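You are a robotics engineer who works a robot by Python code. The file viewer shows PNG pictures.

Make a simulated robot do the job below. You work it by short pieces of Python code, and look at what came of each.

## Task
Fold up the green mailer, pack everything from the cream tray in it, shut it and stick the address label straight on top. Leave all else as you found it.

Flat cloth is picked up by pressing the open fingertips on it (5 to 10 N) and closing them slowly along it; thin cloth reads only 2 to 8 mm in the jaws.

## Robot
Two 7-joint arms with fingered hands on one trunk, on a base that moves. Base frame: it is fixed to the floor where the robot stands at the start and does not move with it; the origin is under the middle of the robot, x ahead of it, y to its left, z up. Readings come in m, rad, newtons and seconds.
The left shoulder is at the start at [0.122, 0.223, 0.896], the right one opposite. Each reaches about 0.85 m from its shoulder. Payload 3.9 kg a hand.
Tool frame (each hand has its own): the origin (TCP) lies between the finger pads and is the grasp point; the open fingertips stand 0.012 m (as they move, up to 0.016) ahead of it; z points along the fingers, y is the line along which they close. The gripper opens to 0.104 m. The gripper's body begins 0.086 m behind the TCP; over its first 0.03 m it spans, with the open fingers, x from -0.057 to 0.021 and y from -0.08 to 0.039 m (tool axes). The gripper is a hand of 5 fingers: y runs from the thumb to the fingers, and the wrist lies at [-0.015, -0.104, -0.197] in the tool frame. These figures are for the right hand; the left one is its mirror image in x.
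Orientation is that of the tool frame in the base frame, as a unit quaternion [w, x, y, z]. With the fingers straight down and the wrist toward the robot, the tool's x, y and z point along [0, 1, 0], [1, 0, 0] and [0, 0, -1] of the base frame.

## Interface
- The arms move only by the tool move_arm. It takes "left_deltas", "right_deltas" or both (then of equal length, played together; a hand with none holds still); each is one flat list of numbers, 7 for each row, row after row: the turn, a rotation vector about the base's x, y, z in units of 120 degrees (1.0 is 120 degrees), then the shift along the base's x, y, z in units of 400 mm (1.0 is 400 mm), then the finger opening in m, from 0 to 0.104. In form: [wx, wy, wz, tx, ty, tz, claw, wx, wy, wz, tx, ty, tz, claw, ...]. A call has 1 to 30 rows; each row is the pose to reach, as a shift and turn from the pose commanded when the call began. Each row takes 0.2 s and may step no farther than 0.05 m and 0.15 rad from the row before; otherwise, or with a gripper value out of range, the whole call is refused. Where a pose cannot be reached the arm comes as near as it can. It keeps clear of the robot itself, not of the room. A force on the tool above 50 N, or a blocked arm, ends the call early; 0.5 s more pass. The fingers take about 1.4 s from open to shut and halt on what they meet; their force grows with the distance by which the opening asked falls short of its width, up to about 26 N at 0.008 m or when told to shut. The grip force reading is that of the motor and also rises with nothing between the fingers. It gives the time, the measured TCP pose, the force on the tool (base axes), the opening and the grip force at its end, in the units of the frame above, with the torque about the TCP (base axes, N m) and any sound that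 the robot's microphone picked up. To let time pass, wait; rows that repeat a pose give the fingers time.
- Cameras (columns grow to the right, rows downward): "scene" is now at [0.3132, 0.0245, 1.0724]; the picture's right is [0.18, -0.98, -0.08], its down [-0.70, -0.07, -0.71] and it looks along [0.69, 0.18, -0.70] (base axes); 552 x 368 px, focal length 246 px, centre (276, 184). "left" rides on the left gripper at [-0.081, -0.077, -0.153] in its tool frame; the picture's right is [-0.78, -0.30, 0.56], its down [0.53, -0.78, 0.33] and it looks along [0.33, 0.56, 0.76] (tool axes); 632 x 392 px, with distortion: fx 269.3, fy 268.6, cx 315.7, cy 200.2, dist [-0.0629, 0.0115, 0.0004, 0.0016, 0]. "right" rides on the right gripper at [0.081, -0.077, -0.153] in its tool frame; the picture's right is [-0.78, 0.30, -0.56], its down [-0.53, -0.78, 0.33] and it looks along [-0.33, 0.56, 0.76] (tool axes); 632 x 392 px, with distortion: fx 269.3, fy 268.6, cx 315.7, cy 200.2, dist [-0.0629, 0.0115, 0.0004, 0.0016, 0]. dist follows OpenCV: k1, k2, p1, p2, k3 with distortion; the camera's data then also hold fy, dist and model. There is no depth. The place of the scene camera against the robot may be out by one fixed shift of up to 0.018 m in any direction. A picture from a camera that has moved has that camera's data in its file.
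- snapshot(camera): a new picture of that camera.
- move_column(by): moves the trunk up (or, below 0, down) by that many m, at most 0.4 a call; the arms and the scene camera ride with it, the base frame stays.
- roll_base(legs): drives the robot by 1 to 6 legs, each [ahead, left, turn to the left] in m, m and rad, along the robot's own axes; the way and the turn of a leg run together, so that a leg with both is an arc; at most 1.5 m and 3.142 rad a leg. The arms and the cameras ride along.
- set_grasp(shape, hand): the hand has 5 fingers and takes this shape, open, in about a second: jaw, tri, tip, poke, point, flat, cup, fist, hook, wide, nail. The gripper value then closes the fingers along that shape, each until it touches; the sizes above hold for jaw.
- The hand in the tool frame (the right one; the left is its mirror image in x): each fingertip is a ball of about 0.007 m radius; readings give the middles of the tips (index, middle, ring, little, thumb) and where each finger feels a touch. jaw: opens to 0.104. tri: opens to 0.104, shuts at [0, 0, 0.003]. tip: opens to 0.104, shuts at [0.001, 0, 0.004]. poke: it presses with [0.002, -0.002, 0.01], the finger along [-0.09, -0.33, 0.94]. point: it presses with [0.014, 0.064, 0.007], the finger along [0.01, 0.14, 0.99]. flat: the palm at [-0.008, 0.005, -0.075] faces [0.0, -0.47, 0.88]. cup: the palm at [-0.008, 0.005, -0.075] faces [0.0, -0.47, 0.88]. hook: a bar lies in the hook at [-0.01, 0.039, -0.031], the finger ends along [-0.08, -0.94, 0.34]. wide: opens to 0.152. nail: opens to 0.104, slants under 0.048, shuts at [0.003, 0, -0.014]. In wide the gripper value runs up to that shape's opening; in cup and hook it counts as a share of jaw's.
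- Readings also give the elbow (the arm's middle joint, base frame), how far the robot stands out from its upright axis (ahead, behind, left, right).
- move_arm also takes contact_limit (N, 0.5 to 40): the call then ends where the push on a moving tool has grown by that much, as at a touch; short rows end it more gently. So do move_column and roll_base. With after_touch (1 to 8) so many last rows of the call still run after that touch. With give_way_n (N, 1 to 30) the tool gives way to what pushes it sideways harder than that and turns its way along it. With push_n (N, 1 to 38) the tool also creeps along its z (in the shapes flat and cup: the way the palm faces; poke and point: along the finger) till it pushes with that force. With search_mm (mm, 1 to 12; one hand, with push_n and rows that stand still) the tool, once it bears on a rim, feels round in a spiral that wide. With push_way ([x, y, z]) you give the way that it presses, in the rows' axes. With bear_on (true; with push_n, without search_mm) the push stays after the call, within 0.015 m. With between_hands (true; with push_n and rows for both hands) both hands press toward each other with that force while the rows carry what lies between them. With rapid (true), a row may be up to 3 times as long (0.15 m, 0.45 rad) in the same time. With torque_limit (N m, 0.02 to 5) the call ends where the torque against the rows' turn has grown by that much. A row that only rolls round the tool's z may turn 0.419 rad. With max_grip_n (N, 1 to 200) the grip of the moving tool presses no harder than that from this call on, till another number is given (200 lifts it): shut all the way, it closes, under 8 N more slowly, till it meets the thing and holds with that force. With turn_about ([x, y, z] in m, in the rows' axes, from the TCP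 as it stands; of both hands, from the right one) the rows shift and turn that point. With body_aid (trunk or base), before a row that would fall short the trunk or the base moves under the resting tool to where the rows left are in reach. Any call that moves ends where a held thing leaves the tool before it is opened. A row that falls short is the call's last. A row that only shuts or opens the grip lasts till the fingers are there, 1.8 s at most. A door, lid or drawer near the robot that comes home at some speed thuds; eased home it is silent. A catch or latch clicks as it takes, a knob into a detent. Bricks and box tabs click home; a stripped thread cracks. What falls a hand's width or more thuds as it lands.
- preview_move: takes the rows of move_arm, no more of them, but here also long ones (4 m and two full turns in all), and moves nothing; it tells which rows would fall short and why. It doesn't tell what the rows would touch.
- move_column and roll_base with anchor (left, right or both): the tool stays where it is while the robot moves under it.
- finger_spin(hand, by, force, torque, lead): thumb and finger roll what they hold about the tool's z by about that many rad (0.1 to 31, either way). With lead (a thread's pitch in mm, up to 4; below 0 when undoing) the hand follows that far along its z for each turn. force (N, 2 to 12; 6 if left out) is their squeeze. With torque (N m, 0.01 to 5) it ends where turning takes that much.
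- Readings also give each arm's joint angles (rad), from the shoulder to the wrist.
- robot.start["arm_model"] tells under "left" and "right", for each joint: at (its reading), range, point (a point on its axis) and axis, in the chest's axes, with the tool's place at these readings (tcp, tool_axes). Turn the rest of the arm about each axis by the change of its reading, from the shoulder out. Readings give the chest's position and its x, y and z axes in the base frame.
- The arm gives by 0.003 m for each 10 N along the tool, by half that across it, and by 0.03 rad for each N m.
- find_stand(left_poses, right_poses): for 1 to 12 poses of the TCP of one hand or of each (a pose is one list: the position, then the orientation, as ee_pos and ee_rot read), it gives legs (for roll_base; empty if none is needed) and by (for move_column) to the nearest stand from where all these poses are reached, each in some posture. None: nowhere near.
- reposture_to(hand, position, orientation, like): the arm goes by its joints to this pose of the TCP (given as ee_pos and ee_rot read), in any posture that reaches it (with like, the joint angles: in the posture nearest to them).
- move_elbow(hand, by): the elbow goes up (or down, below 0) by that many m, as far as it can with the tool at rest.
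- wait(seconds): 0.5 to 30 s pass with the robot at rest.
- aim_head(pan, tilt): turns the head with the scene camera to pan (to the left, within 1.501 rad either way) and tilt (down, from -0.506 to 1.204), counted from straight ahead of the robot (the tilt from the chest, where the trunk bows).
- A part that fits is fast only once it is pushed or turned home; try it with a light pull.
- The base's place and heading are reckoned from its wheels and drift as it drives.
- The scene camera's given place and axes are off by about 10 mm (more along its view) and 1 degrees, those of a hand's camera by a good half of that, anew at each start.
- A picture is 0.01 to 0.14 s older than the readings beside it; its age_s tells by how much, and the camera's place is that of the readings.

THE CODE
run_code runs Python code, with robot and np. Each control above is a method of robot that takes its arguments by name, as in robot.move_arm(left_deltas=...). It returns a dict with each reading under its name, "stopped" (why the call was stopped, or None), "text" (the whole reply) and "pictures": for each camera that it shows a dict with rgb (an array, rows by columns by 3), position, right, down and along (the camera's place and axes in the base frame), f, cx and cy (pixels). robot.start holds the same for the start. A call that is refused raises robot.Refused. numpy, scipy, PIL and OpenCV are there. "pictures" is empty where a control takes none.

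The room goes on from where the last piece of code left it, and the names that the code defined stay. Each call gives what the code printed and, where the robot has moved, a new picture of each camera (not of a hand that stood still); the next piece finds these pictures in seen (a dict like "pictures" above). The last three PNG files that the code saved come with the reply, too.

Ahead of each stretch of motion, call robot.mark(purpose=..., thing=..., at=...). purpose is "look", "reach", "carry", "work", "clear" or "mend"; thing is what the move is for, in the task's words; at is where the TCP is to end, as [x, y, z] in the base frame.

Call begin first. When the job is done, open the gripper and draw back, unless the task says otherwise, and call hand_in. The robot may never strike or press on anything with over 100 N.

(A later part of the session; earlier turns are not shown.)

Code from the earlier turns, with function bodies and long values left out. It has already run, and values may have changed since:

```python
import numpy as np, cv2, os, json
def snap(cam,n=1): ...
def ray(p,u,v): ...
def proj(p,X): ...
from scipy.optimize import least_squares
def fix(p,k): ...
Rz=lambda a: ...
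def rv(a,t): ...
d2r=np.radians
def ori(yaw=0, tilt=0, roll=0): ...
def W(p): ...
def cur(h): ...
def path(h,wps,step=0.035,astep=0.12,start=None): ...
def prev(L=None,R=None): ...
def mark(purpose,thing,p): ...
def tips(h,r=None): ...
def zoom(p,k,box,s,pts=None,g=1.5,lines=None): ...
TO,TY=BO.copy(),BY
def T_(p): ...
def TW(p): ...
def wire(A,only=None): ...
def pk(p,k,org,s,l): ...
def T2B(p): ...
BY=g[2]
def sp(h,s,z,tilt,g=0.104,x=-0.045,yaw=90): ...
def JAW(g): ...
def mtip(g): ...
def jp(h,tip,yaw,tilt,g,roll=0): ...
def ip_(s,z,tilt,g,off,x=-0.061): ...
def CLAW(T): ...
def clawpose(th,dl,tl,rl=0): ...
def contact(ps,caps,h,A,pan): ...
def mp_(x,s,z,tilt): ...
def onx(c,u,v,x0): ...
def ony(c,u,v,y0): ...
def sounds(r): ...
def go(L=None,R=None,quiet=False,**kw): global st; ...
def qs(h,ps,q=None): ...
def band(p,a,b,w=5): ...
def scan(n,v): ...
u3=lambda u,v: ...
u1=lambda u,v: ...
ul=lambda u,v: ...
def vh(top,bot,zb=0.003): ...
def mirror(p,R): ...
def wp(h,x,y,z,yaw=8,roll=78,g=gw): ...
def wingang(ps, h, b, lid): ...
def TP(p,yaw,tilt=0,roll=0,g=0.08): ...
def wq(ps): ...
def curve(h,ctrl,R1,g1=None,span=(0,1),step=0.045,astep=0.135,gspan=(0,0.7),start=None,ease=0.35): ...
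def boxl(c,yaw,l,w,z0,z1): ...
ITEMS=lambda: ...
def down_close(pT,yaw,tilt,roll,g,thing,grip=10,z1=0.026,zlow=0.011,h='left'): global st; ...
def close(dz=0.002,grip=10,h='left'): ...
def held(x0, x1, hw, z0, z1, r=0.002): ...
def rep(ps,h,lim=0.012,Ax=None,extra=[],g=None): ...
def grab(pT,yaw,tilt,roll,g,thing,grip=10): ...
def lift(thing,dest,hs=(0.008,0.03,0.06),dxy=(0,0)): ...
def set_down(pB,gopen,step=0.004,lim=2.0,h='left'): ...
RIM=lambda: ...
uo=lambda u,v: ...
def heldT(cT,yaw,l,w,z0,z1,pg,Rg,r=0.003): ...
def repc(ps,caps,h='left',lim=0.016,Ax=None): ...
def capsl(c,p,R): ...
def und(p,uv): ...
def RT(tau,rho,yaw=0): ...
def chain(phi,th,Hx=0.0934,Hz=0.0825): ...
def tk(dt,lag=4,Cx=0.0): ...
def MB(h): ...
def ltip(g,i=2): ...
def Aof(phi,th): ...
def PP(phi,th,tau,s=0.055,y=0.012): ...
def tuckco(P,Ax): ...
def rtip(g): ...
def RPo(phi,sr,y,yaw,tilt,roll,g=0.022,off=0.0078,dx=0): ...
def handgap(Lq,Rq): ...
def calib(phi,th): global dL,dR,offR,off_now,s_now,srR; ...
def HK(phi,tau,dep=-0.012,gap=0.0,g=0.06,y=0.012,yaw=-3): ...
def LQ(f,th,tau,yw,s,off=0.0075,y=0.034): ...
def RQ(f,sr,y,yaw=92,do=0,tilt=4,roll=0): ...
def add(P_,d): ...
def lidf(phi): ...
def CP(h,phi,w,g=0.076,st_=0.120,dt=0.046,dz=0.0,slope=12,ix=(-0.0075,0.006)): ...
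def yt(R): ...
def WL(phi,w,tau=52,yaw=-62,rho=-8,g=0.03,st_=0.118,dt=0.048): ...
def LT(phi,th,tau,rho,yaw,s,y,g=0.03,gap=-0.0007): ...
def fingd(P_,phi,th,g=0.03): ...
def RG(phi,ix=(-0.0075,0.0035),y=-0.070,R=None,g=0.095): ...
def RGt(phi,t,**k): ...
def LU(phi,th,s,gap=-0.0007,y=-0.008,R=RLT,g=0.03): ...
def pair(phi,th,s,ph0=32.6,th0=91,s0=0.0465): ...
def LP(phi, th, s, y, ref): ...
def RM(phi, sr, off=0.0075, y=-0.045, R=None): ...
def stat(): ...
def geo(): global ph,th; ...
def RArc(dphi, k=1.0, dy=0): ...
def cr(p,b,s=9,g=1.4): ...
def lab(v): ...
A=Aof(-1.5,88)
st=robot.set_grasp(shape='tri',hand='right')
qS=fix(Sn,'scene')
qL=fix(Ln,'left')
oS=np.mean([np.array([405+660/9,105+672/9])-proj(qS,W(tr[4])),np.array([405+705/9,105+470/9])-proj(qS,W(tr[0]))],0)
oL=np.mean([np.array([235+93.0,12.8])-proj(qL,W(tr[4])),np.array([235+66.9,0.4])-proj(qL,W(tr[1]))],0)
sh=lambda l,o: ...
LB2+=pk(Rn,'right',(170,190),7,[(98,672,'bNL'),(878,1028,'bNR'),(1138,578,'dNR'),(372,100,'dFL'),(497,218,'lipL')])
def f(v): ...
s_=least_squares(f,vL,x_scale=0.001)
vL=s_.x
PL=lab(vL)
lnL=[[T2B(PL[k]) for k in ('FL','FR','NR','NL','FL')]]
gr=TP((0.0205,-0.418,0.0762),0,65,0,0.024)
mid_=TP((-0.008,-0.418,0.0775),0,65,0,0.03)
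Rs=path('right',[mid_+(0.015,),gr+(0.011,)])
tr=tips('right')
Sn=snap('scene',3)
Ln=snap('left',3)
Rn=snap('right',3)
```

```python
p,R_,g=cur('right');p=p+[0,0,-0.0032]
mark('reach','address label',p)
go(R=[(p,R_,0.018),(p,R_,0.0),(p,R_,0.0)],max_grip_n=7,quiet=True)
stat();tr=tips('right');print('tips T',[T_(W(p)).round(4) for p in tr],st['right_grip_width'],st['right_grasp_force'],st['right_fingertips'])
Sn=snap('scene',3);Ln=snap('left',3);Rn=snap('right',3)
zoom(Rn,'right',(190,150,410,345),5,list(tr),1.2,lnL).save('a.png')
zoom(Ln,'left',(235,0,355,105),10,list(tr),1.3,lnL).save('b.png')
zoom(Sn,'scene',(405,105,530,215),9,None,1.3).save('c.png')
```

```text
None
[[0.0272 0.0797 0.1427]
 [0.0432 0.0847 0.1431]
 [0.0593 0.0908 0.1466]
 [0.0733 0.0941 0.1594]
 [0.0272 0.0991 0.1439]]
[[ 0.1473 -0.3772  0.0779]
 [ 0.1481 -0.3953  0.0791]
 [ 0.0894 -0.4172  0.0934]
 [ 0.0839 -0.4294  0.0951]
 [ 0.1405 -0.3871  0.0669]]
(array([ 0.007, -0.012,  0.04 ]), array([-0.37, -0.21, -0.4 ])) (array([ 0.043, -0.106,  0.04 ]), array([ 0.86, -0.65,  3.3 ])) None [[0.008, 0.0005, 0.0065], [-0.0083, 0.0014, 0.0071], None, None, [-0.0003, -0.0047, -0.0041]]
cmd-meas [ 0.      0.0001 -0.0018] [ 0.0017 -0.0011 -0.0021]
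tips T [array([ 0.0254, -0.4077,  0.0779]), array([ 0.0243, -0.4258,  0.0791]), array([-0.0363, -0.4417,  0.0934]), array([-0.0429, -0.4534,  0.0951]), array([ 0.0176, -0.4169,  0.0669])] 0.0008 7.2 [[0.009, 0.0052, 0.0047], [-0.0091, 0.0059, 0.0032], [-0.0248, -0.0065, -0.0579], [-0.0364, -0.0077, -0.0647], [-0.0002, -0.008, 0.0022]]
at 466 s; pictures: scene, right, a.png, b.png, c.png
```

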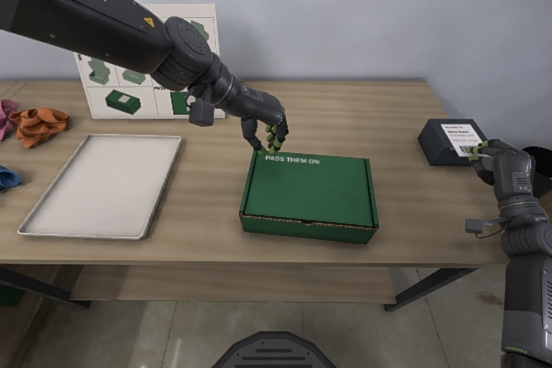

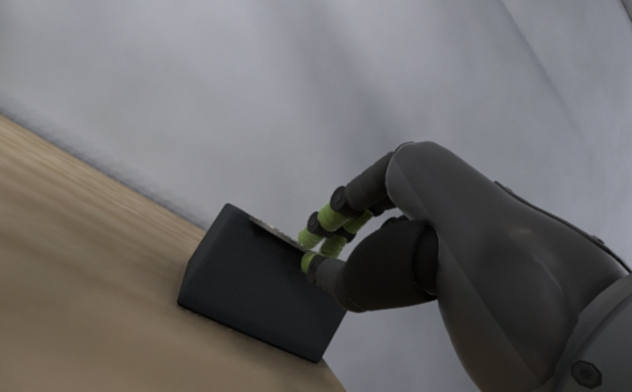

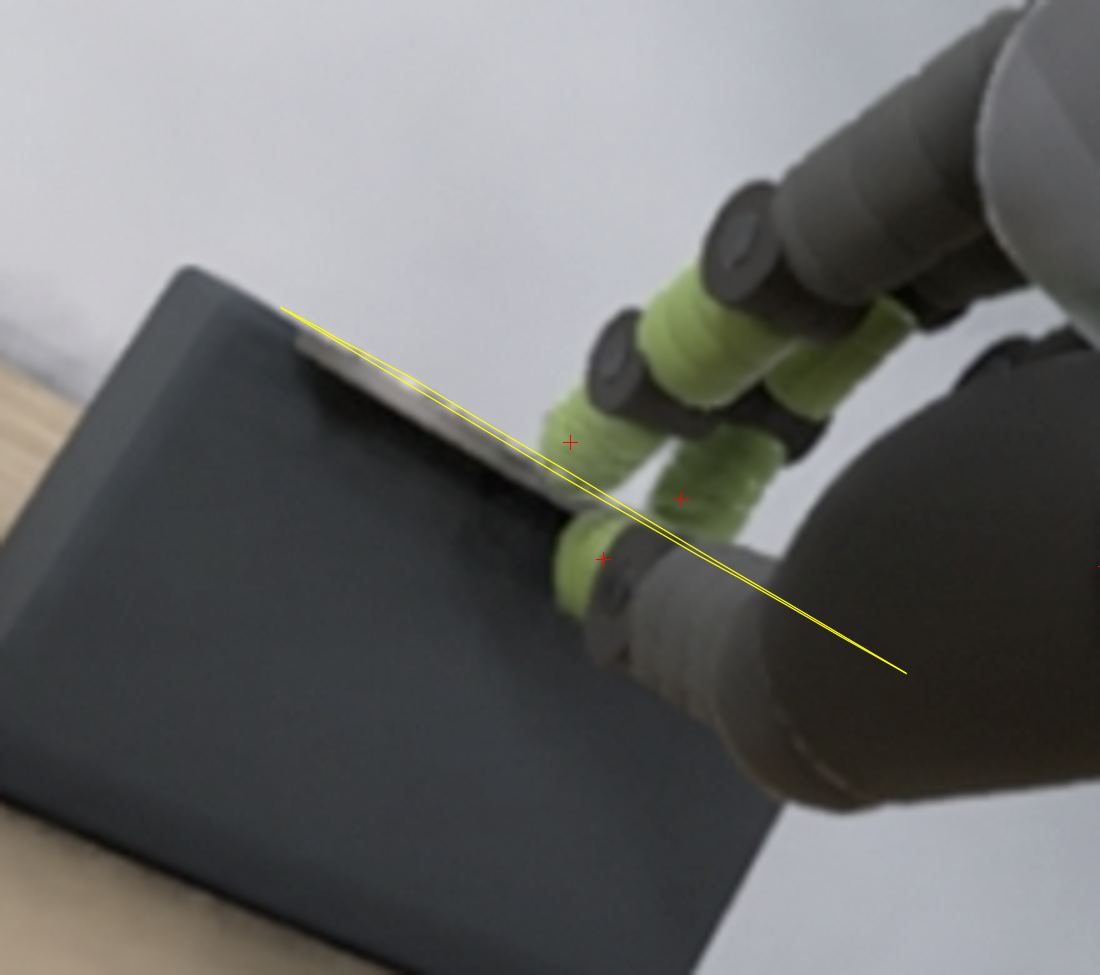

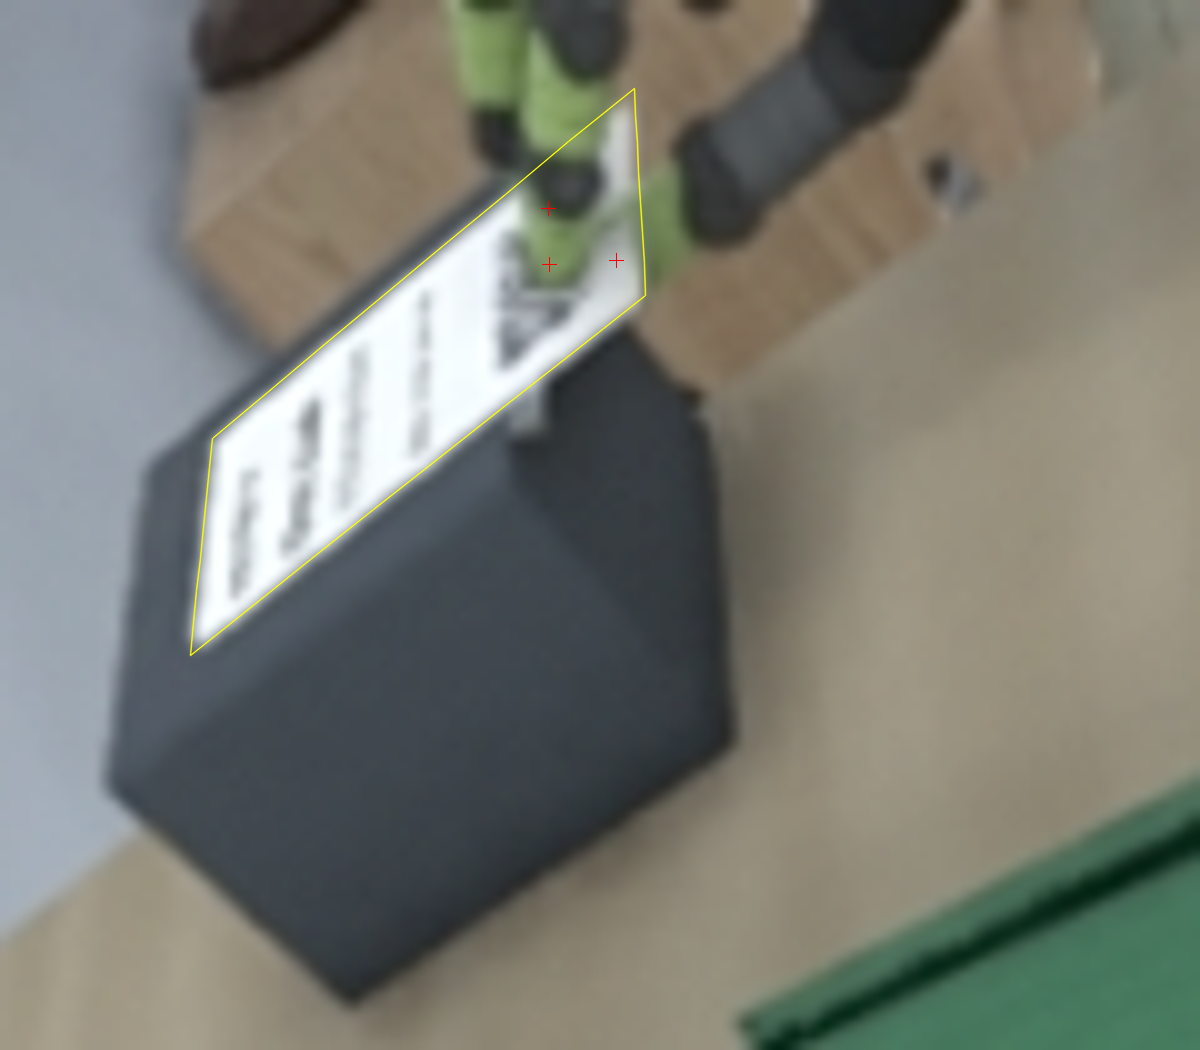

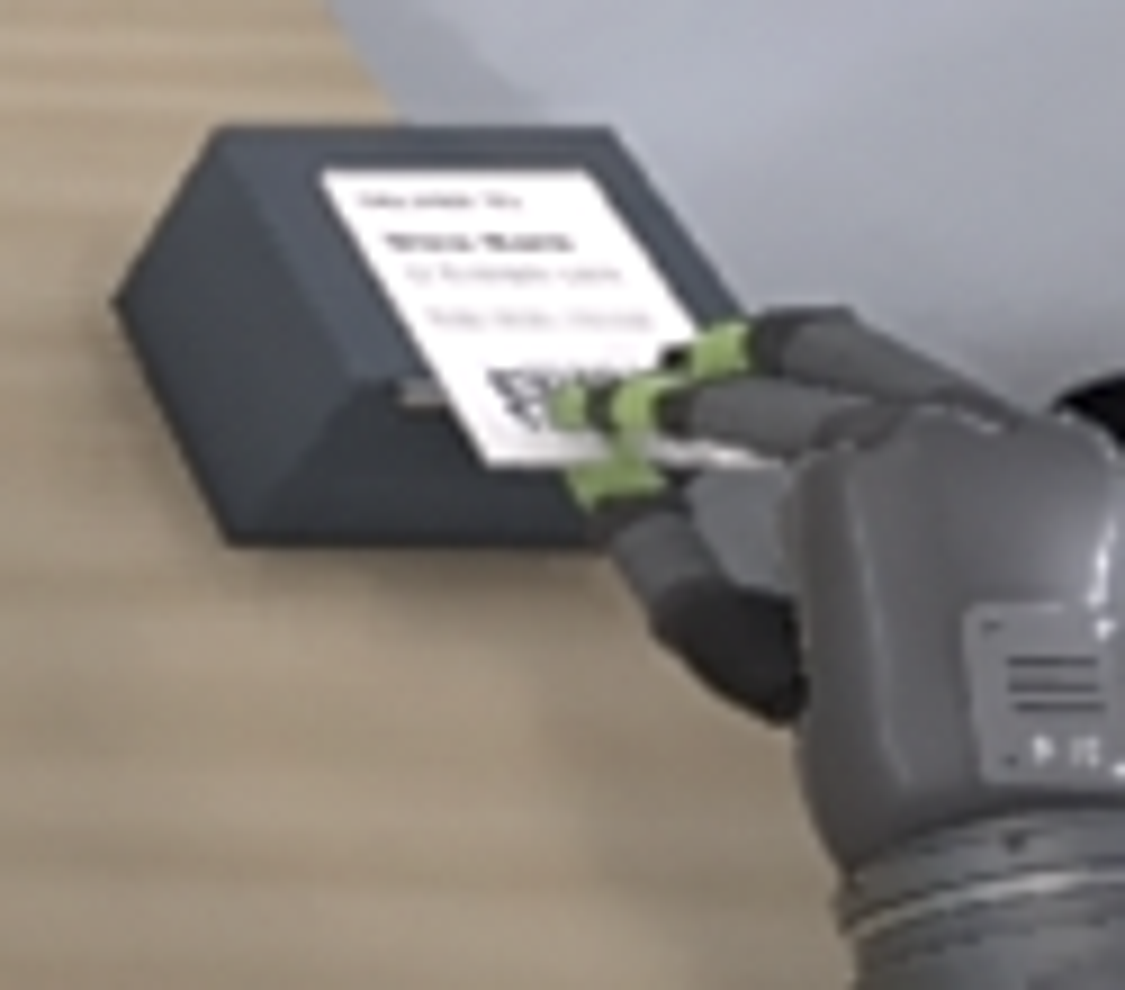

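```python
p,R_,g=cur('right');ex=Rz(TY-BY)@np.array([1.,0,0])
Rs=path('right',[(p+[0,0,0.012]-0.001*ex,None,None,0.006),(p+[0,0,0.04]-0.003*ex,None,None,0.01)])
mark('carry','address label',Rs[-1][0])
go(R=Rs,contact_limit=9,quiet=True)
stat();tr=tips('right');print('tips T',[T_(W(p)).round(4) for p in tr],st['right_grip_width'],st['right_grasp_force'],st['right_fingertips'])
Sn=snap('scene',3);Ln=snap('left',3);Rn=snap('right',3)
zoom(Rn,'right',(150,150,410,392),4,list(tr),1.2,lnL).save('a.png')
zoom(Ln,'left',(235,0,355,105),10,list(tr),1.3,lnL).save('b.png')
zoom(Sn,'scene',(405,105,530,215),9,None,1.3).save('c.png')
```

```text
None
[[0.0275 0.0795 0.1424]
 [0.0435 0.0845 0.1428]
 [0.0595 0.0906 0.1463]
 [0.0736 0.0939 0.1591]
 [0.0275 0.0989 0.1435]]
[[ 0.1459 -0.3777  0.1159]
 [ 0.1485 -0.396   0.1158]
 [ 0.0826 -0.4182  0.1368]
 [ 0.0785 -0.4312  0.1389]
 [ 0.1405 -0.3866  0.1065]]
(array([-0.003,  0.063,  0.04 ]), array([ 0.4 , -0.42, -0.5 ])) (array([0.034, 0.011, 0.02 ]), array([ 0.12,  0.07, -0.5 ])) None [[0.0083, -0.0016, 0.0046], [-0.0088, -0.0008, 0.0027], None, None, [-0.0002, -0.0022, 0.0028]]
cmd-meas [-0.0002  0.0003 -0.0015] [-0.0007 -0.001  -0.0007]
tips T [array([ 0.0239, -0.408 ,  0.1159]), array([ 0.0247, -0.4265,  0.1158]), array([-0.0432, -0.4421,  0.1368]), array([-0.0485, -0.4546,  0.1389]), array([ 0.0176, -0.4164,  0.1065])] 0.0001 7.1 [[0.0091, 0.0044, 0.0042], [-0.0094, 0.0047, 0.0049], [-0.025, -0.0052, -0.0654], [-0.0375, -0.0055, -0.0711], [0.0007, -0.0068, 0.0025]]
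at 469 s; pictures: scene, right, a.png, b.png, c.png
```

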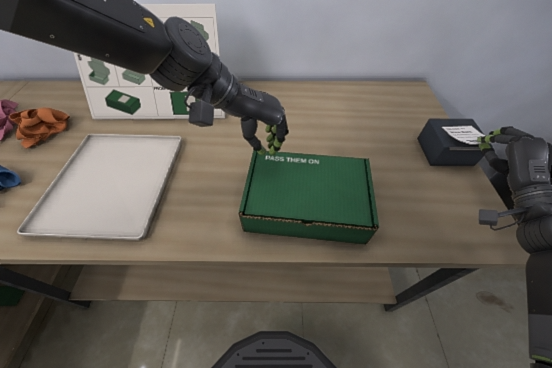

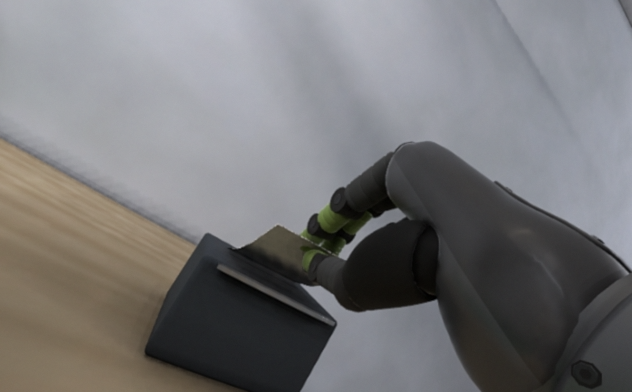

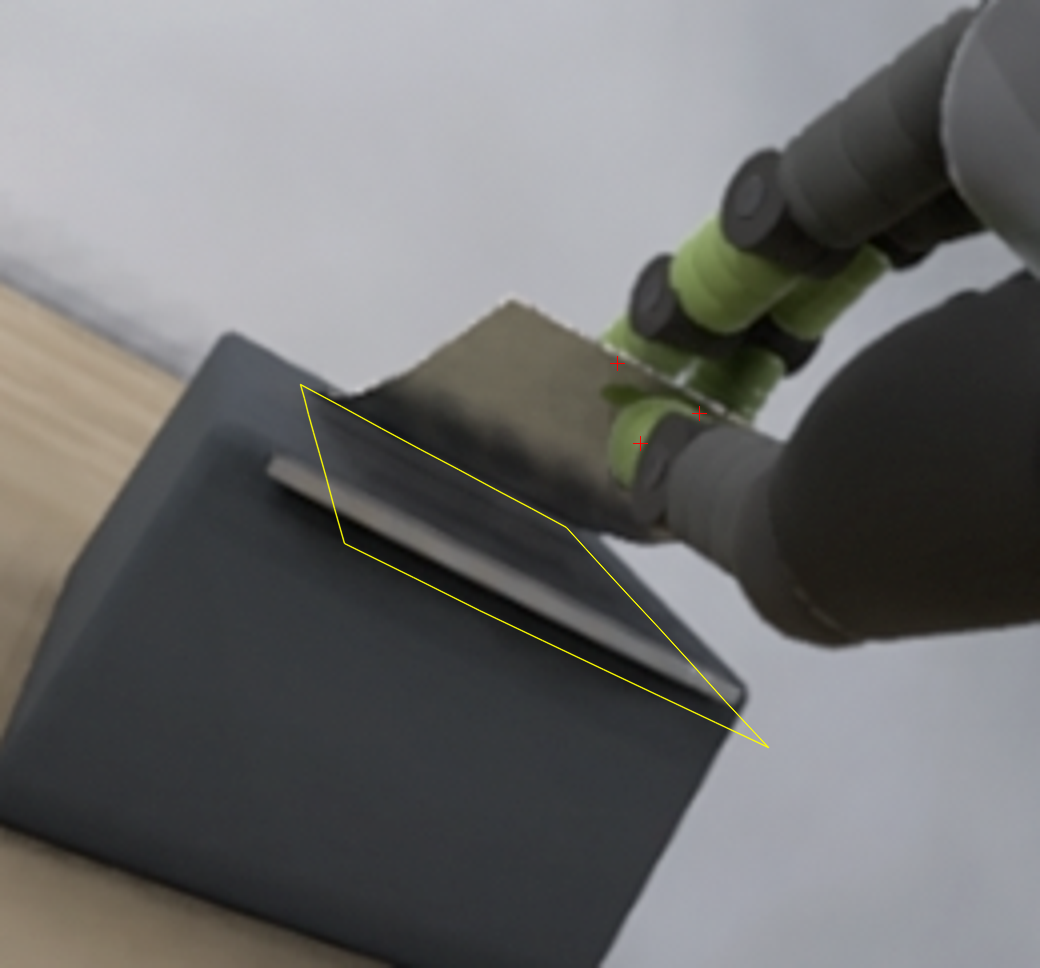

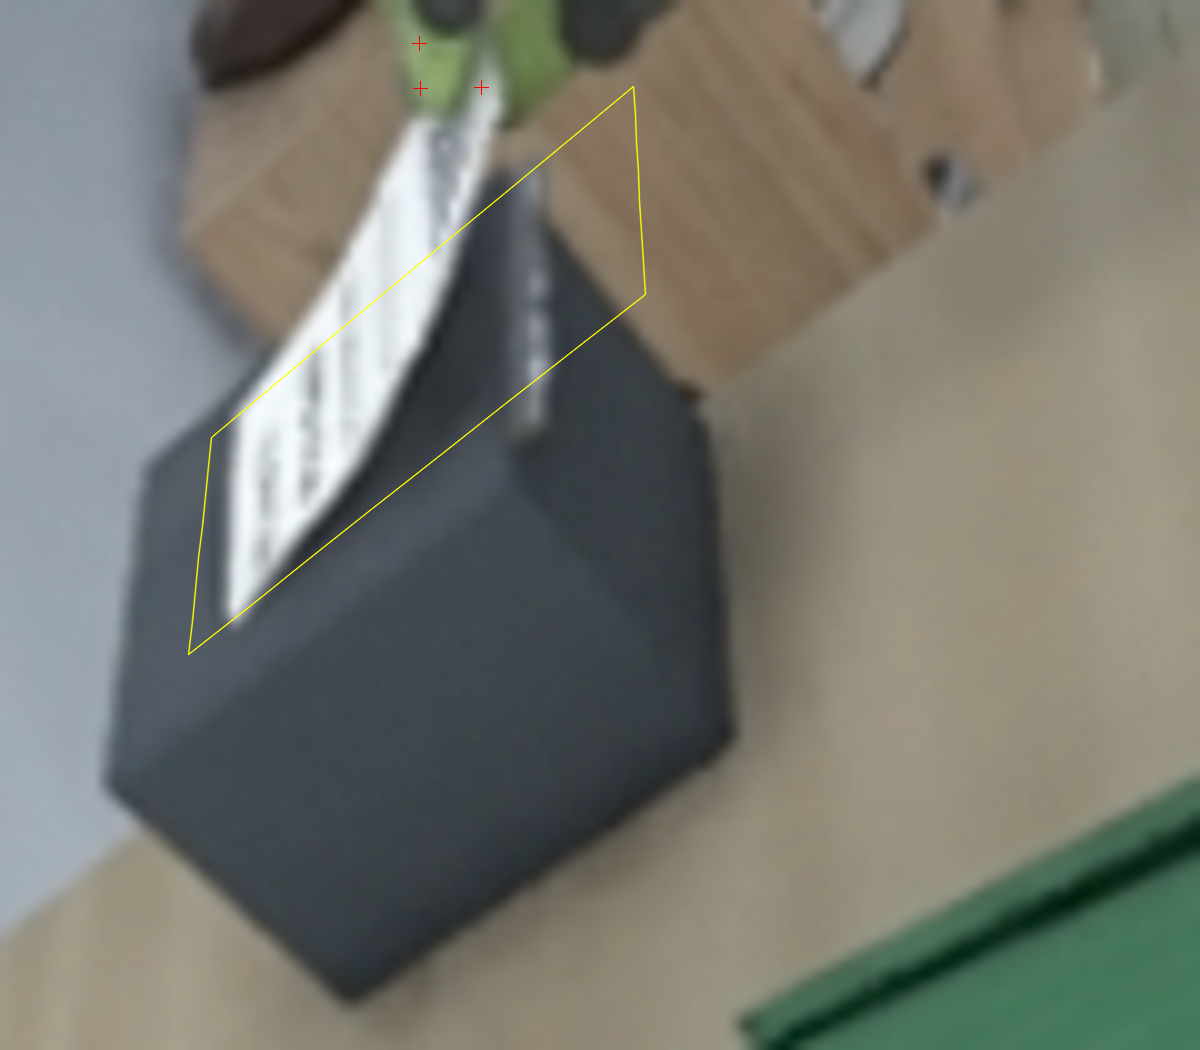

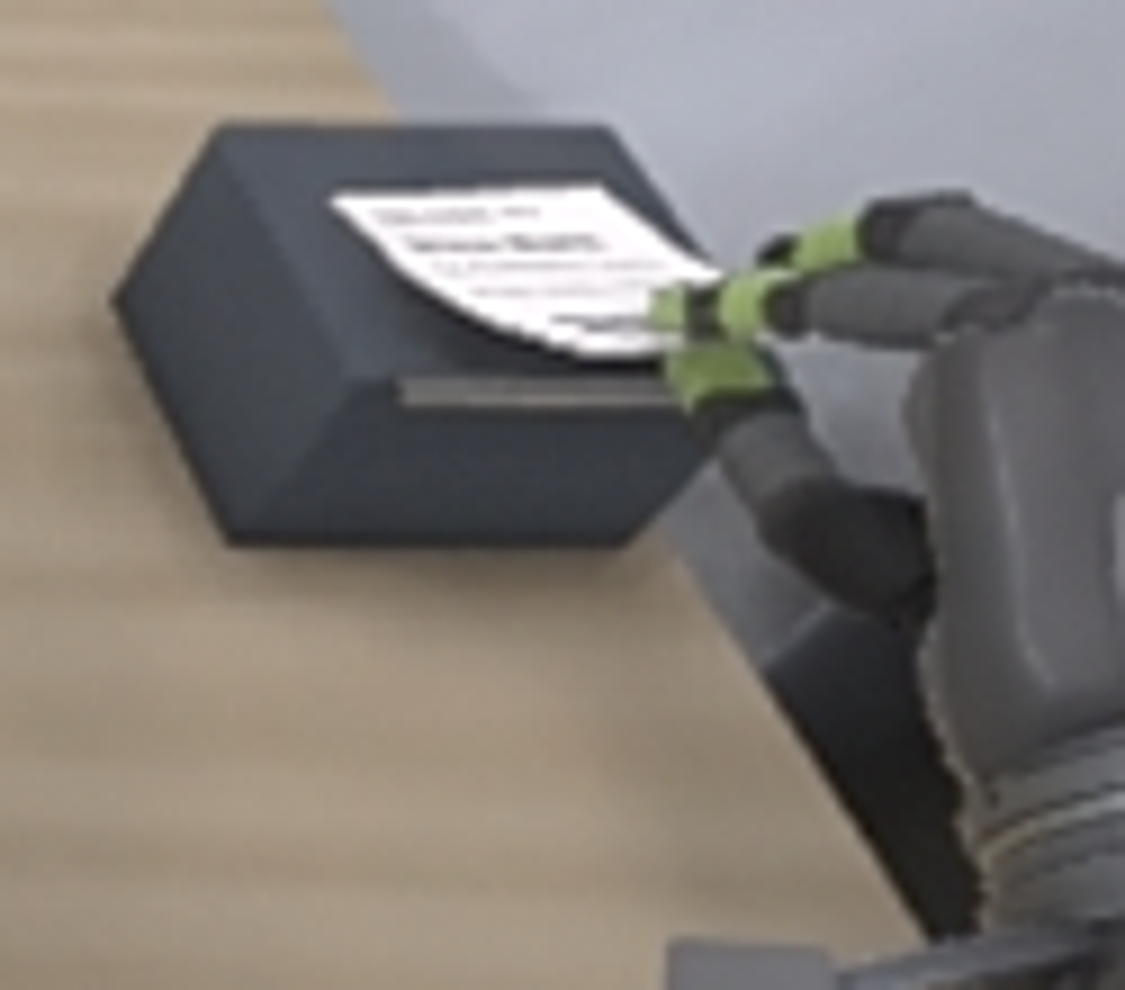

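```python
p,R_,g=cur('right')
RH=ori(-2,75,0)
hov=np.array([-0.036,-0.02,0.19])
Rs=curve('right',[p+[0,0,0.06],p+[-0.04,0.05,0.105],hov+[0.03,-0.12,0.025],hov],RH,0.0,span=(0.0,0.9),step=0.035,ease=0.8)
rep(Rs,'right',0.03);print([q[0].round(3).tolist() for q in Rs]);print(min(handgap(cur('left'),q)[0] for q in Rs))
low=path('right',[((-0.036,-0.02,0.14),RH,0),((-0.046,-0.02,0.102),ori(-2,62,0),0),((-0.08,-0.02,0.108),ori(-2,62,0),0.02)],start=Rs[-1])
rep(low,'right',0.03)
r=prev(R=Rs+low)
```

```text
20 rows; near {'label': (26.4, 12.4, 0)}
[[0.14, -0.388, 0.121], [0.14, -0.387, 0.133], [0.138, -0.385, 0.15], [0.134, -0.38, 0.17], [0.125, -0.369, 0.19], [0.111, -0.35, 0.204], [0.095, -0.325, 0.211], [0.08, -0.298, 0.215], [0.064, -0.27, 0.216], [0.048, -0.24, 0.217], [0.033, -0.211, 0.216], [0.019, -0.181, 0.214], [0.007, -0.152, 0.211], [-0.004, -0.125, 0.208], [-0.013, -0.099, 0.204], [-0.021, -0.076, 0.201], [-0.026, -0.056, 0.197], [-0.031, -0.039, 0.194], [-0.034, -0.027, 0.191], [-0.036, -0.02, 0.19]]
0.086
5 rows; near {'f': (-0.8, 12.7, 4), 'lid': (3.7, 12.9, 4), 't': (3.9, 12.9, 4)}
preview 25 every row is in reach
right fingertips at the last pose, as now bent (base frame): [[0.443, 0.161, 0.893], [0.448, 0.144, 0.893], [0.388, 0.113, 0.917], [0.385, 0.1, 0.919], [0.439, 0.151, 0.884]]
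at 469 s; pictures: scene
```

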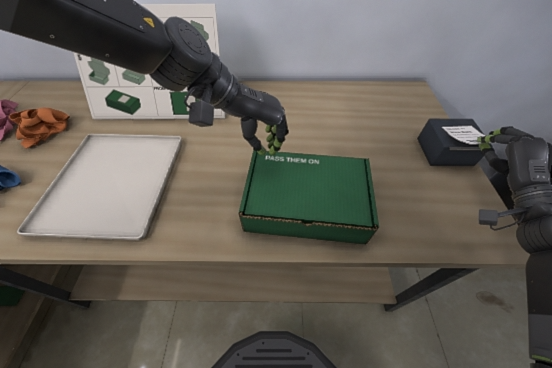

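```python
mark('carry','address label',hov)
go(R=Rs,quiet=True)
stat();tr=tips('right');print(st['right_grip_width'],st['right_grasp_force'],st['right_fingertips'],T_(np.array(st['right_elbow'])))
Sn=snap('scene',3);Ln=snap('left',3);Rn=snap('right',3)
zoom(Rn,'right',(0,0,632,392),2,list(tr),1.2).save('a.png')
zoom(Ln,'left',(0,0,632,392),2,list(tr),1.3,wire(A,['lid'])).save('b.png')
zoom(Sn,'scene',(225,130,395,280),7,list(tr),1.3,wire(A,['lid'])).save('c.png')
```

```text
None
[[0.0273 0.0801 0.1429]
 [0.0432 0.0851 0.1433]
 [0.0593 0.0912 0.1468]
 [0.0733 0.0945 0.1596]
 [0.0272 0.0995 0.144 ]]
[[-0.0298 -0.0082  0.1924]
 [-0.0315 -0.0258  0.1928]
 [-0.1011 -0.0399  0.2037]
 [-0.1068 -0.0523  0.2034]
 [-0.035  -0.0165  0.1825]]
(array([0.012, 0.007, 0.   ]), array([ 0.6 , -0.07,  1.  ])) (array([-0.01 ,  0.003,  0.02 ]), array([ 0.15, -0.56,  0.6 ])) None [[0.009, -0.0015, 0.0042], [-0.0089, -0.0007, 0.0015], None, None, [-0.0003, -0.0014, 0.0034]]
cmd-meas [ 0.     -0.0003 -0.002 ] [-0.0003 -0.0028  0.0003]
0.0001 7.1 [[0.0091, 0.0041, 0.0047], [-0.0085, 0.0041, 0.0035], [-0.0248, -0.0034, -0.0661], [-0.0373, -0.0051, -0.0711], [0.0007, -0.0068, 0.0025]] [-0.5336 -0.2239  0.0305]
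at 474 s; pictures: scene, right, a.png, b.png, c.png
```

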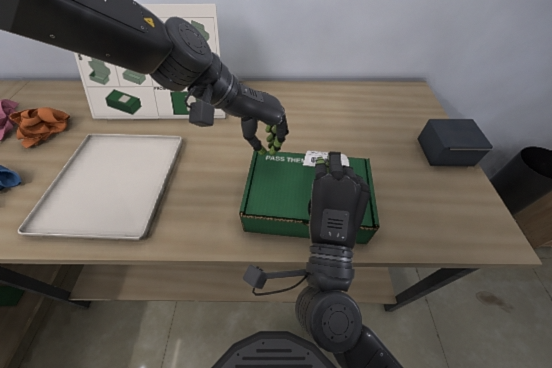

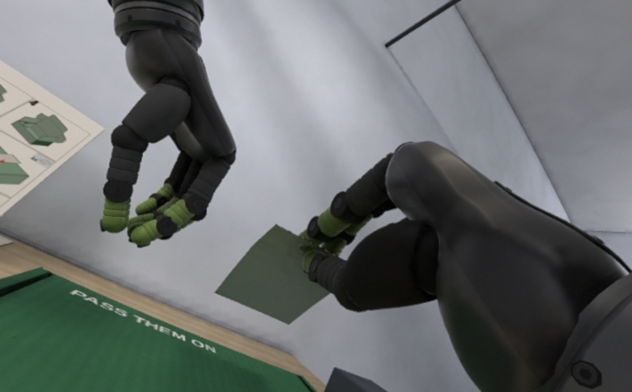

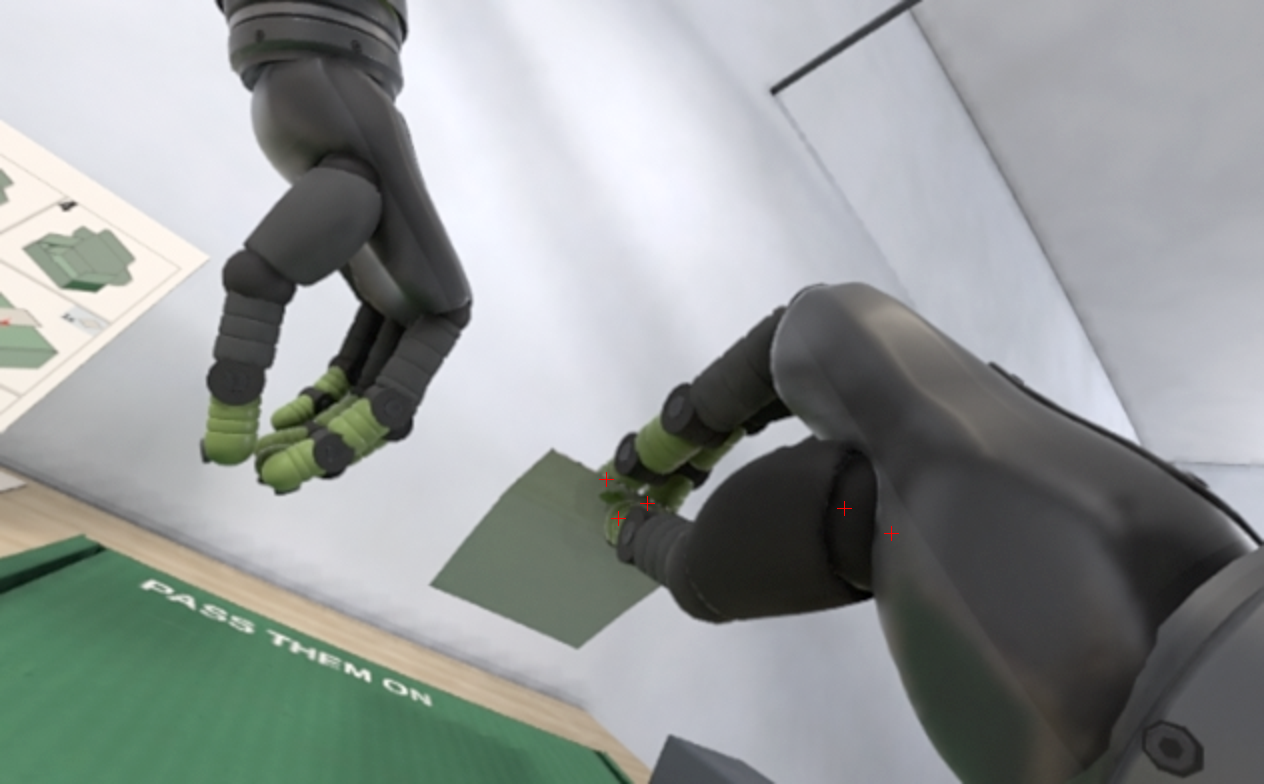

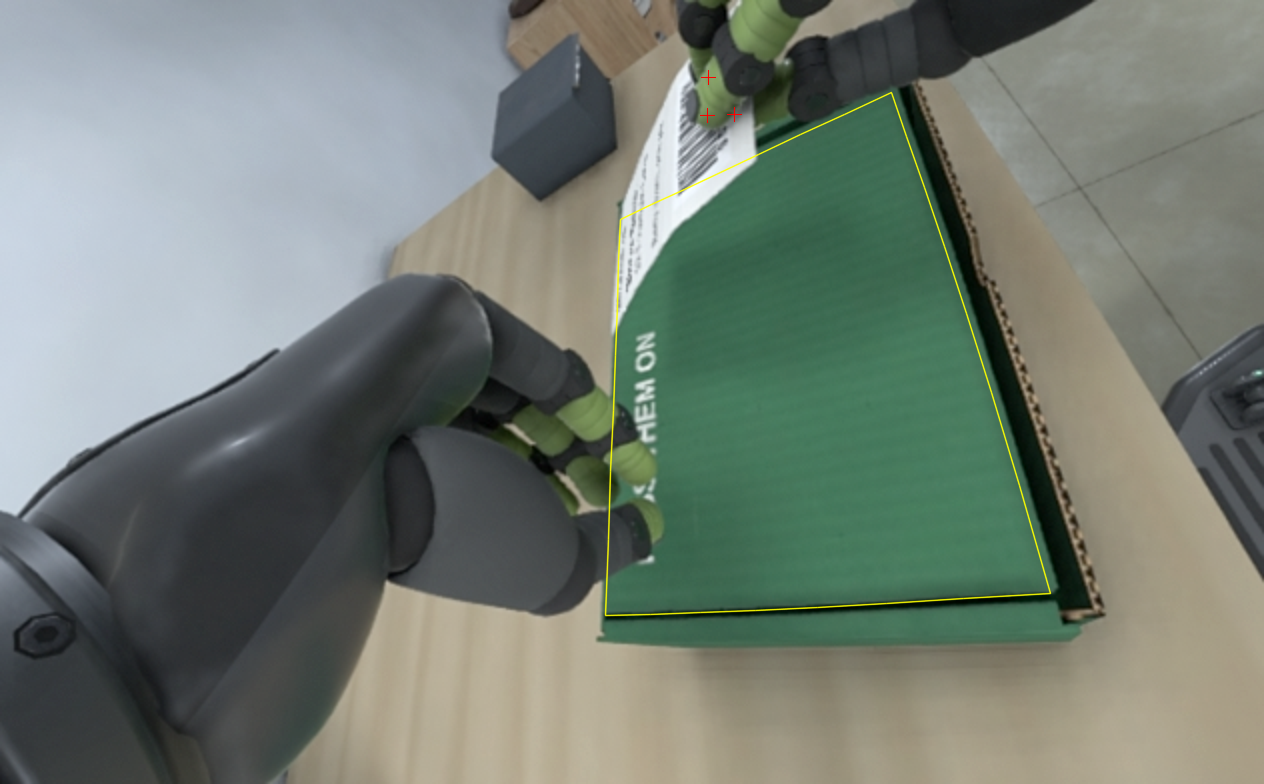

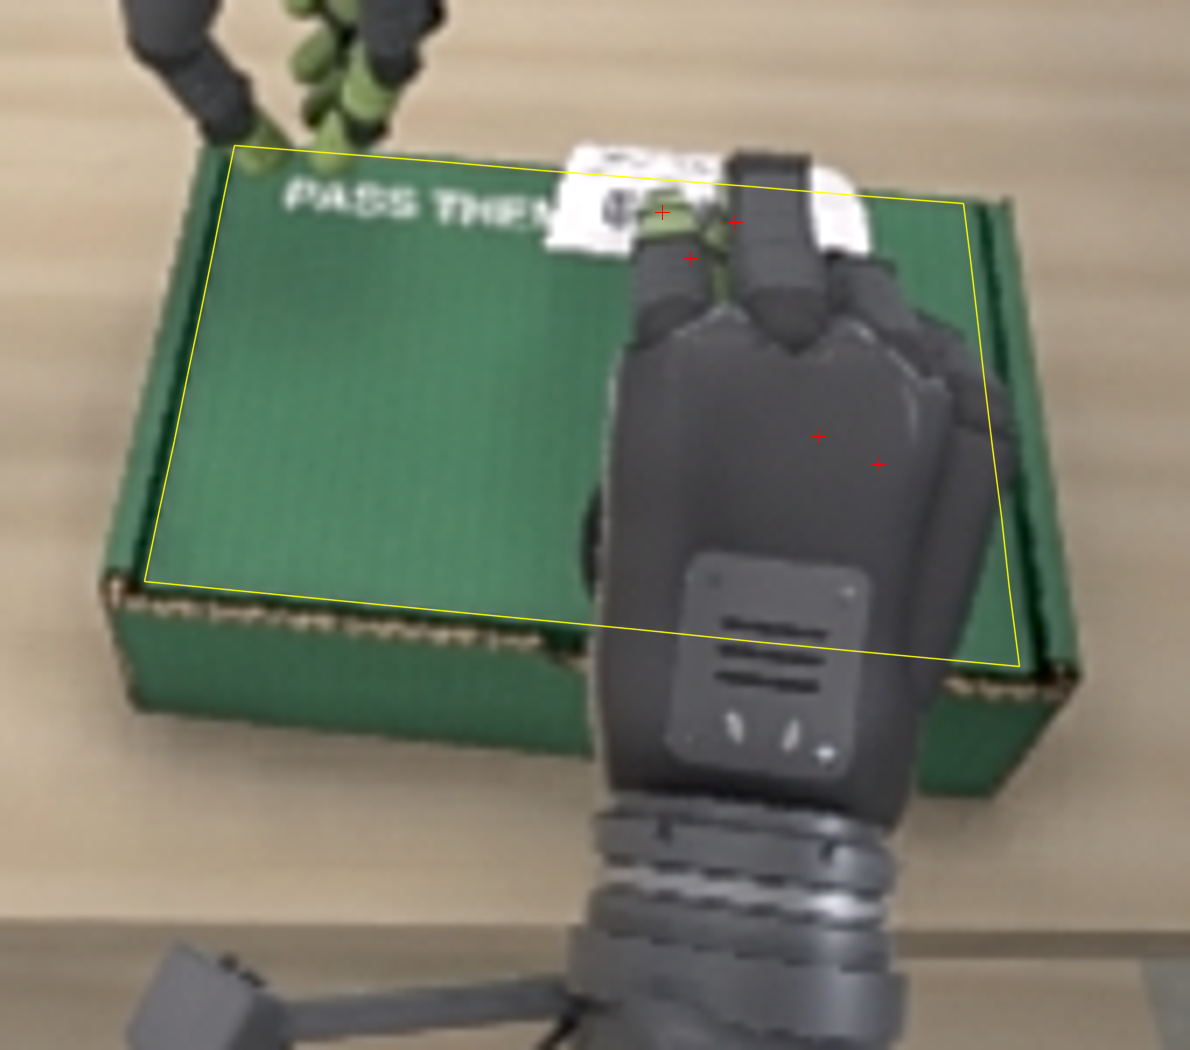

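```python
zoom(Rn,'right',(195,205,365,335),7,None,1.6).save('a.png')
zoom(Ln,'left',(285,15,425,185),7,None,1.2).save('b.png')
zoom(Sn,'scene',(290,140,365,180),15,None,1.1).save('c.png')
```

```text
at 474 s; pictures: a.png, b.png, c.png
```

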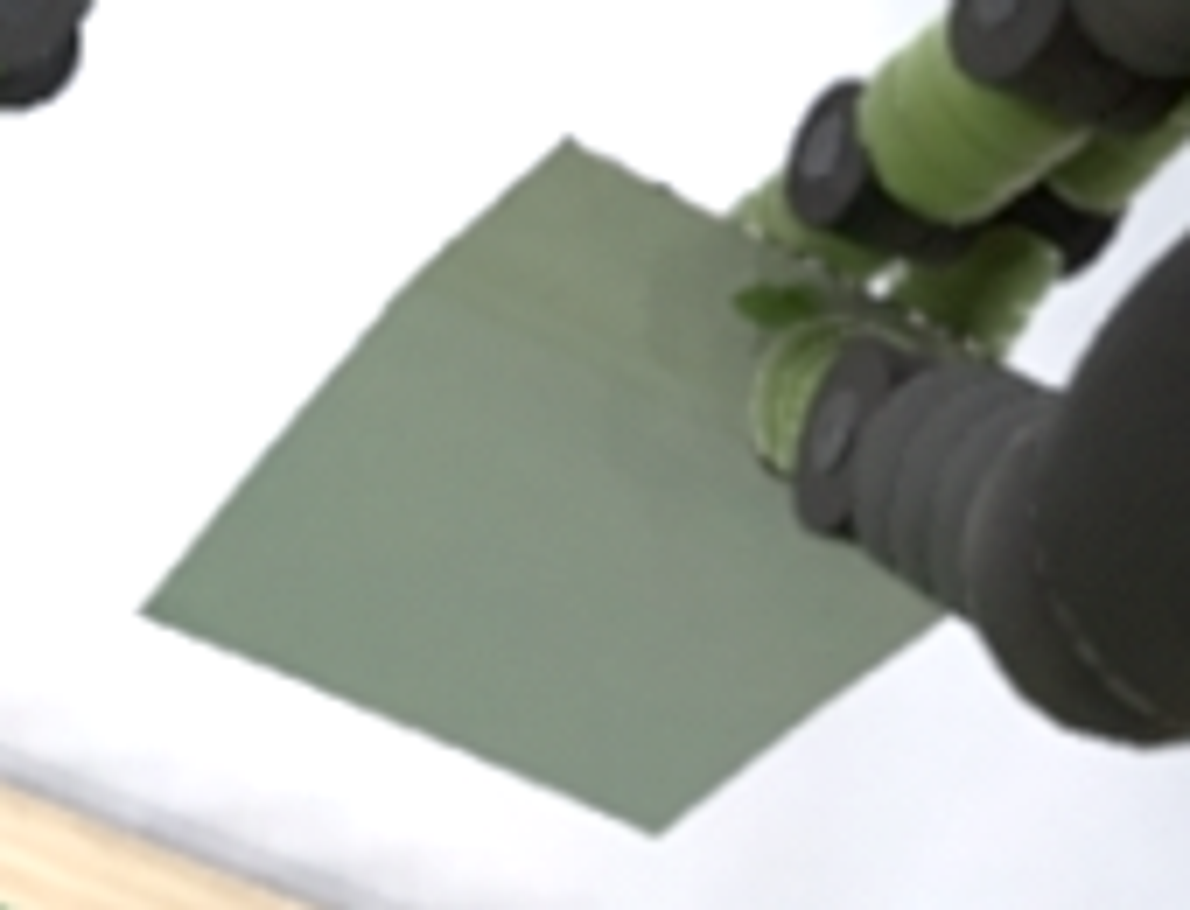

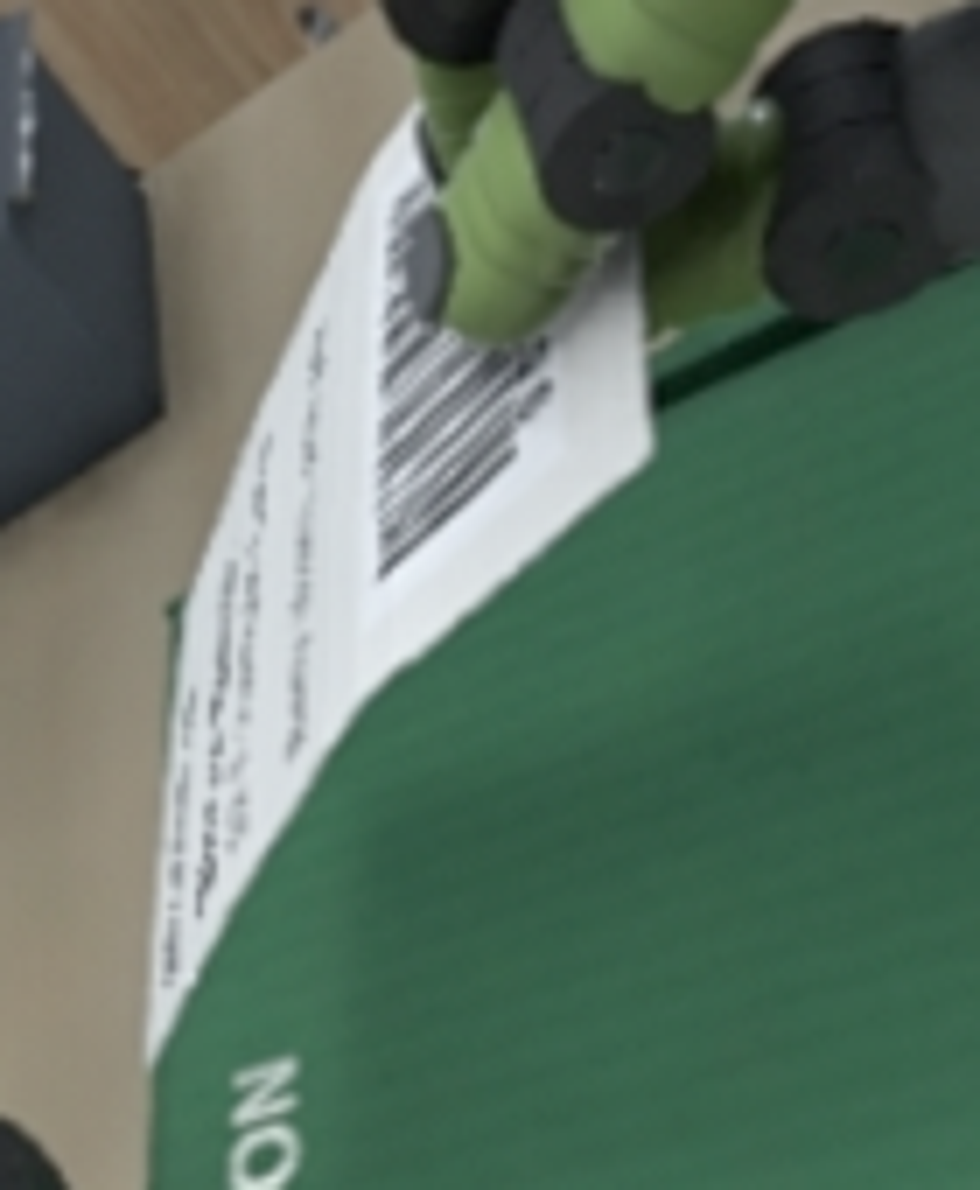

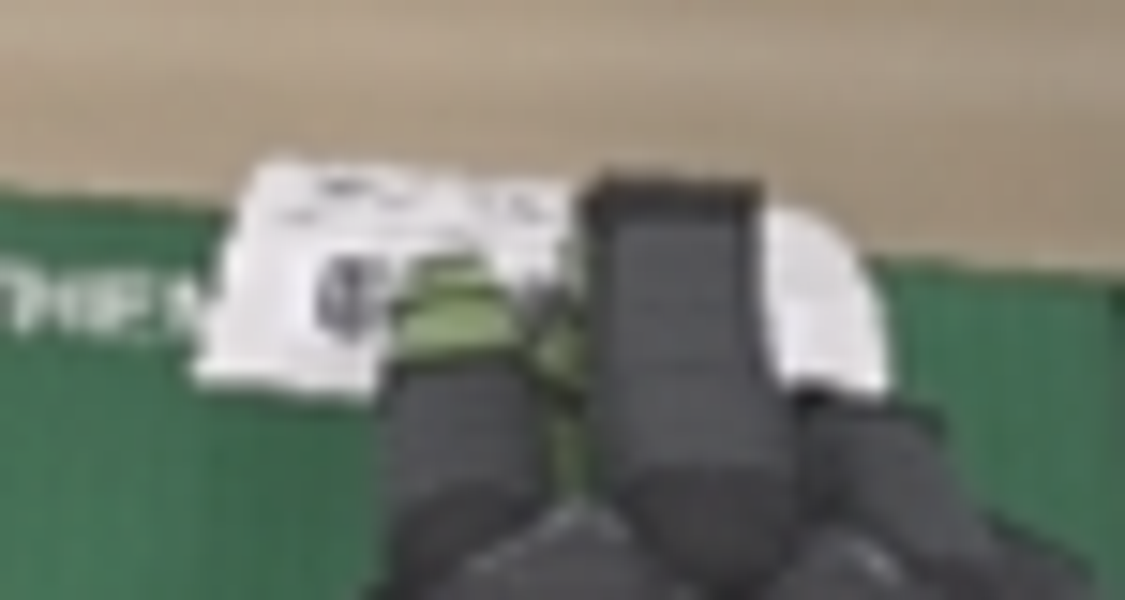

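```python
LL,LW=0.116,0.078
def labm(v):
    x,y,z,yaw,roll,a1,a2,a3=v;R0=Rz(d2r(yaw))@rv([0,1,0],d2r(a1))@rv([1,0,0],d2r(roll))
    c=np.array([x,y,z]);P={};w=R0@np.array([0,LW/2,0])
    for i,a in enumerate((a1,a2,a3,None)):
        P['L%d'%i]=c+w;P['R%d'%i]=c-w;P['C%d'%i]=c
        if a is not None: c=c+R0@rv([0,1,0],d2r(a-a1))@np.array([LL/3,0,0])
    return P
def fitlab(ob,v0):
    def f(v):
        P=labm(v);r=[]
        for o in ob:
            if len(o)==4:r+=list(proj(o[0],W(P[o[3]]))-np.array(o[1:3]))
            else:
                o0,d=ray(o[0],o[1],o[2]);n=np.cross(W(P[o[3]])-o0,W(P[o[4]])-o0);r.append(260*d@n/np.linalg.norm(n))
        return np.array(r)
    s=least_squares(f,v0,x_scale=[.001]*3+[1]*5);print(s.x.round(4),s.fun.round(1));return s.x
obl=pk(Rn,'right',(195,205),7,[(570,133,'L0'),(412,280,'L1'),(135,610,'L3'),(655,838,'R3'),(720,215,'L0','R0'),(1000,360,'L0','R0'),(900,650,'R1','R2')])
obl+=pk(Ln,'left',(285,15),7,[(656,457,'L0'),(372,697,'L1'),(148,1075,'L3'),(372,157,'R1'),(640,240,'L0','R0'),(176,650,'L3','R3')])
obl+=pk(Sn,'scene',(290,140),15,[(192,383,'L0'),(370,397,'L0','R0'),(262,160,'L3'),(560,182,'L3','R3'),(888,380,'R0','R1')])
vl=fitlab(obl,[-0.045,-0.018,0.192,0,0,20,35,40]);P=labm(vl);print({k:p.round(4) for k,p in P.items()})
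print('far edge heading',np.degrees(np.arctan2(-(P['L3']-P['R3'])[0],(P['L3']-P['R3'])[1])))
zoom(Ln,'left',(280,10,570,340),4,None,1.4,wire(A,['lid','sL','sR','f'])).save('a.png')
zoom(Sn,'scene',(230,140,390,250),8,None,1.4).save('b.png')
zoom(Ln,'left',(280,10,570,340),4,None,1.6).save('c.png')
```

```text
[-0.0454 -0.0214  0.1914 -5.019  -2.7548 22.0197 32.7137 42.023 ] [ 0.5 -0.1 -0.5 -0.2 -0.4  0.3  1.1 -0.5  0.4 -0.3  0.1  0.4 -0.8 -1.4  2.1 -0.4  0.5  0.5  0.1 -0.5 -0.2  1.4  0.3 -0.5  0.5  0.2 -0.7 -1.3]
{'L0': array([-0.0427,  0.0175,  0.1897]), 'R0': array([-0.0481, -0.0602,  0.1932]), 'C0': array([-0.0454, -0.0214,  0.1914]), 'L1': array([-0.007 ,  0.0144,  0.1752]), 'R1': array([-0.0124, -0.0634,  0.1787]), 'C1': array([-0.0097, -0.0245,  0.1769]), 'L2': array([0.0254, 0.0112, 0.1543]), 'R2': array([ 0.02  , -0.0666,  0.1578]), 'C2': array([ 0.0227, -0.0277,  0.156 ]), 'L3': array([0.054 , 0.008 , 0.1284]), 'R3': array([ 0.0485, -0.0697,  0.1319]), 'C3': array([ 0.0512, -0.0308,  0.1302])}
far edge heading -3.985523427867294
at 474 s; pictures: a.png, b.png, c.png
```

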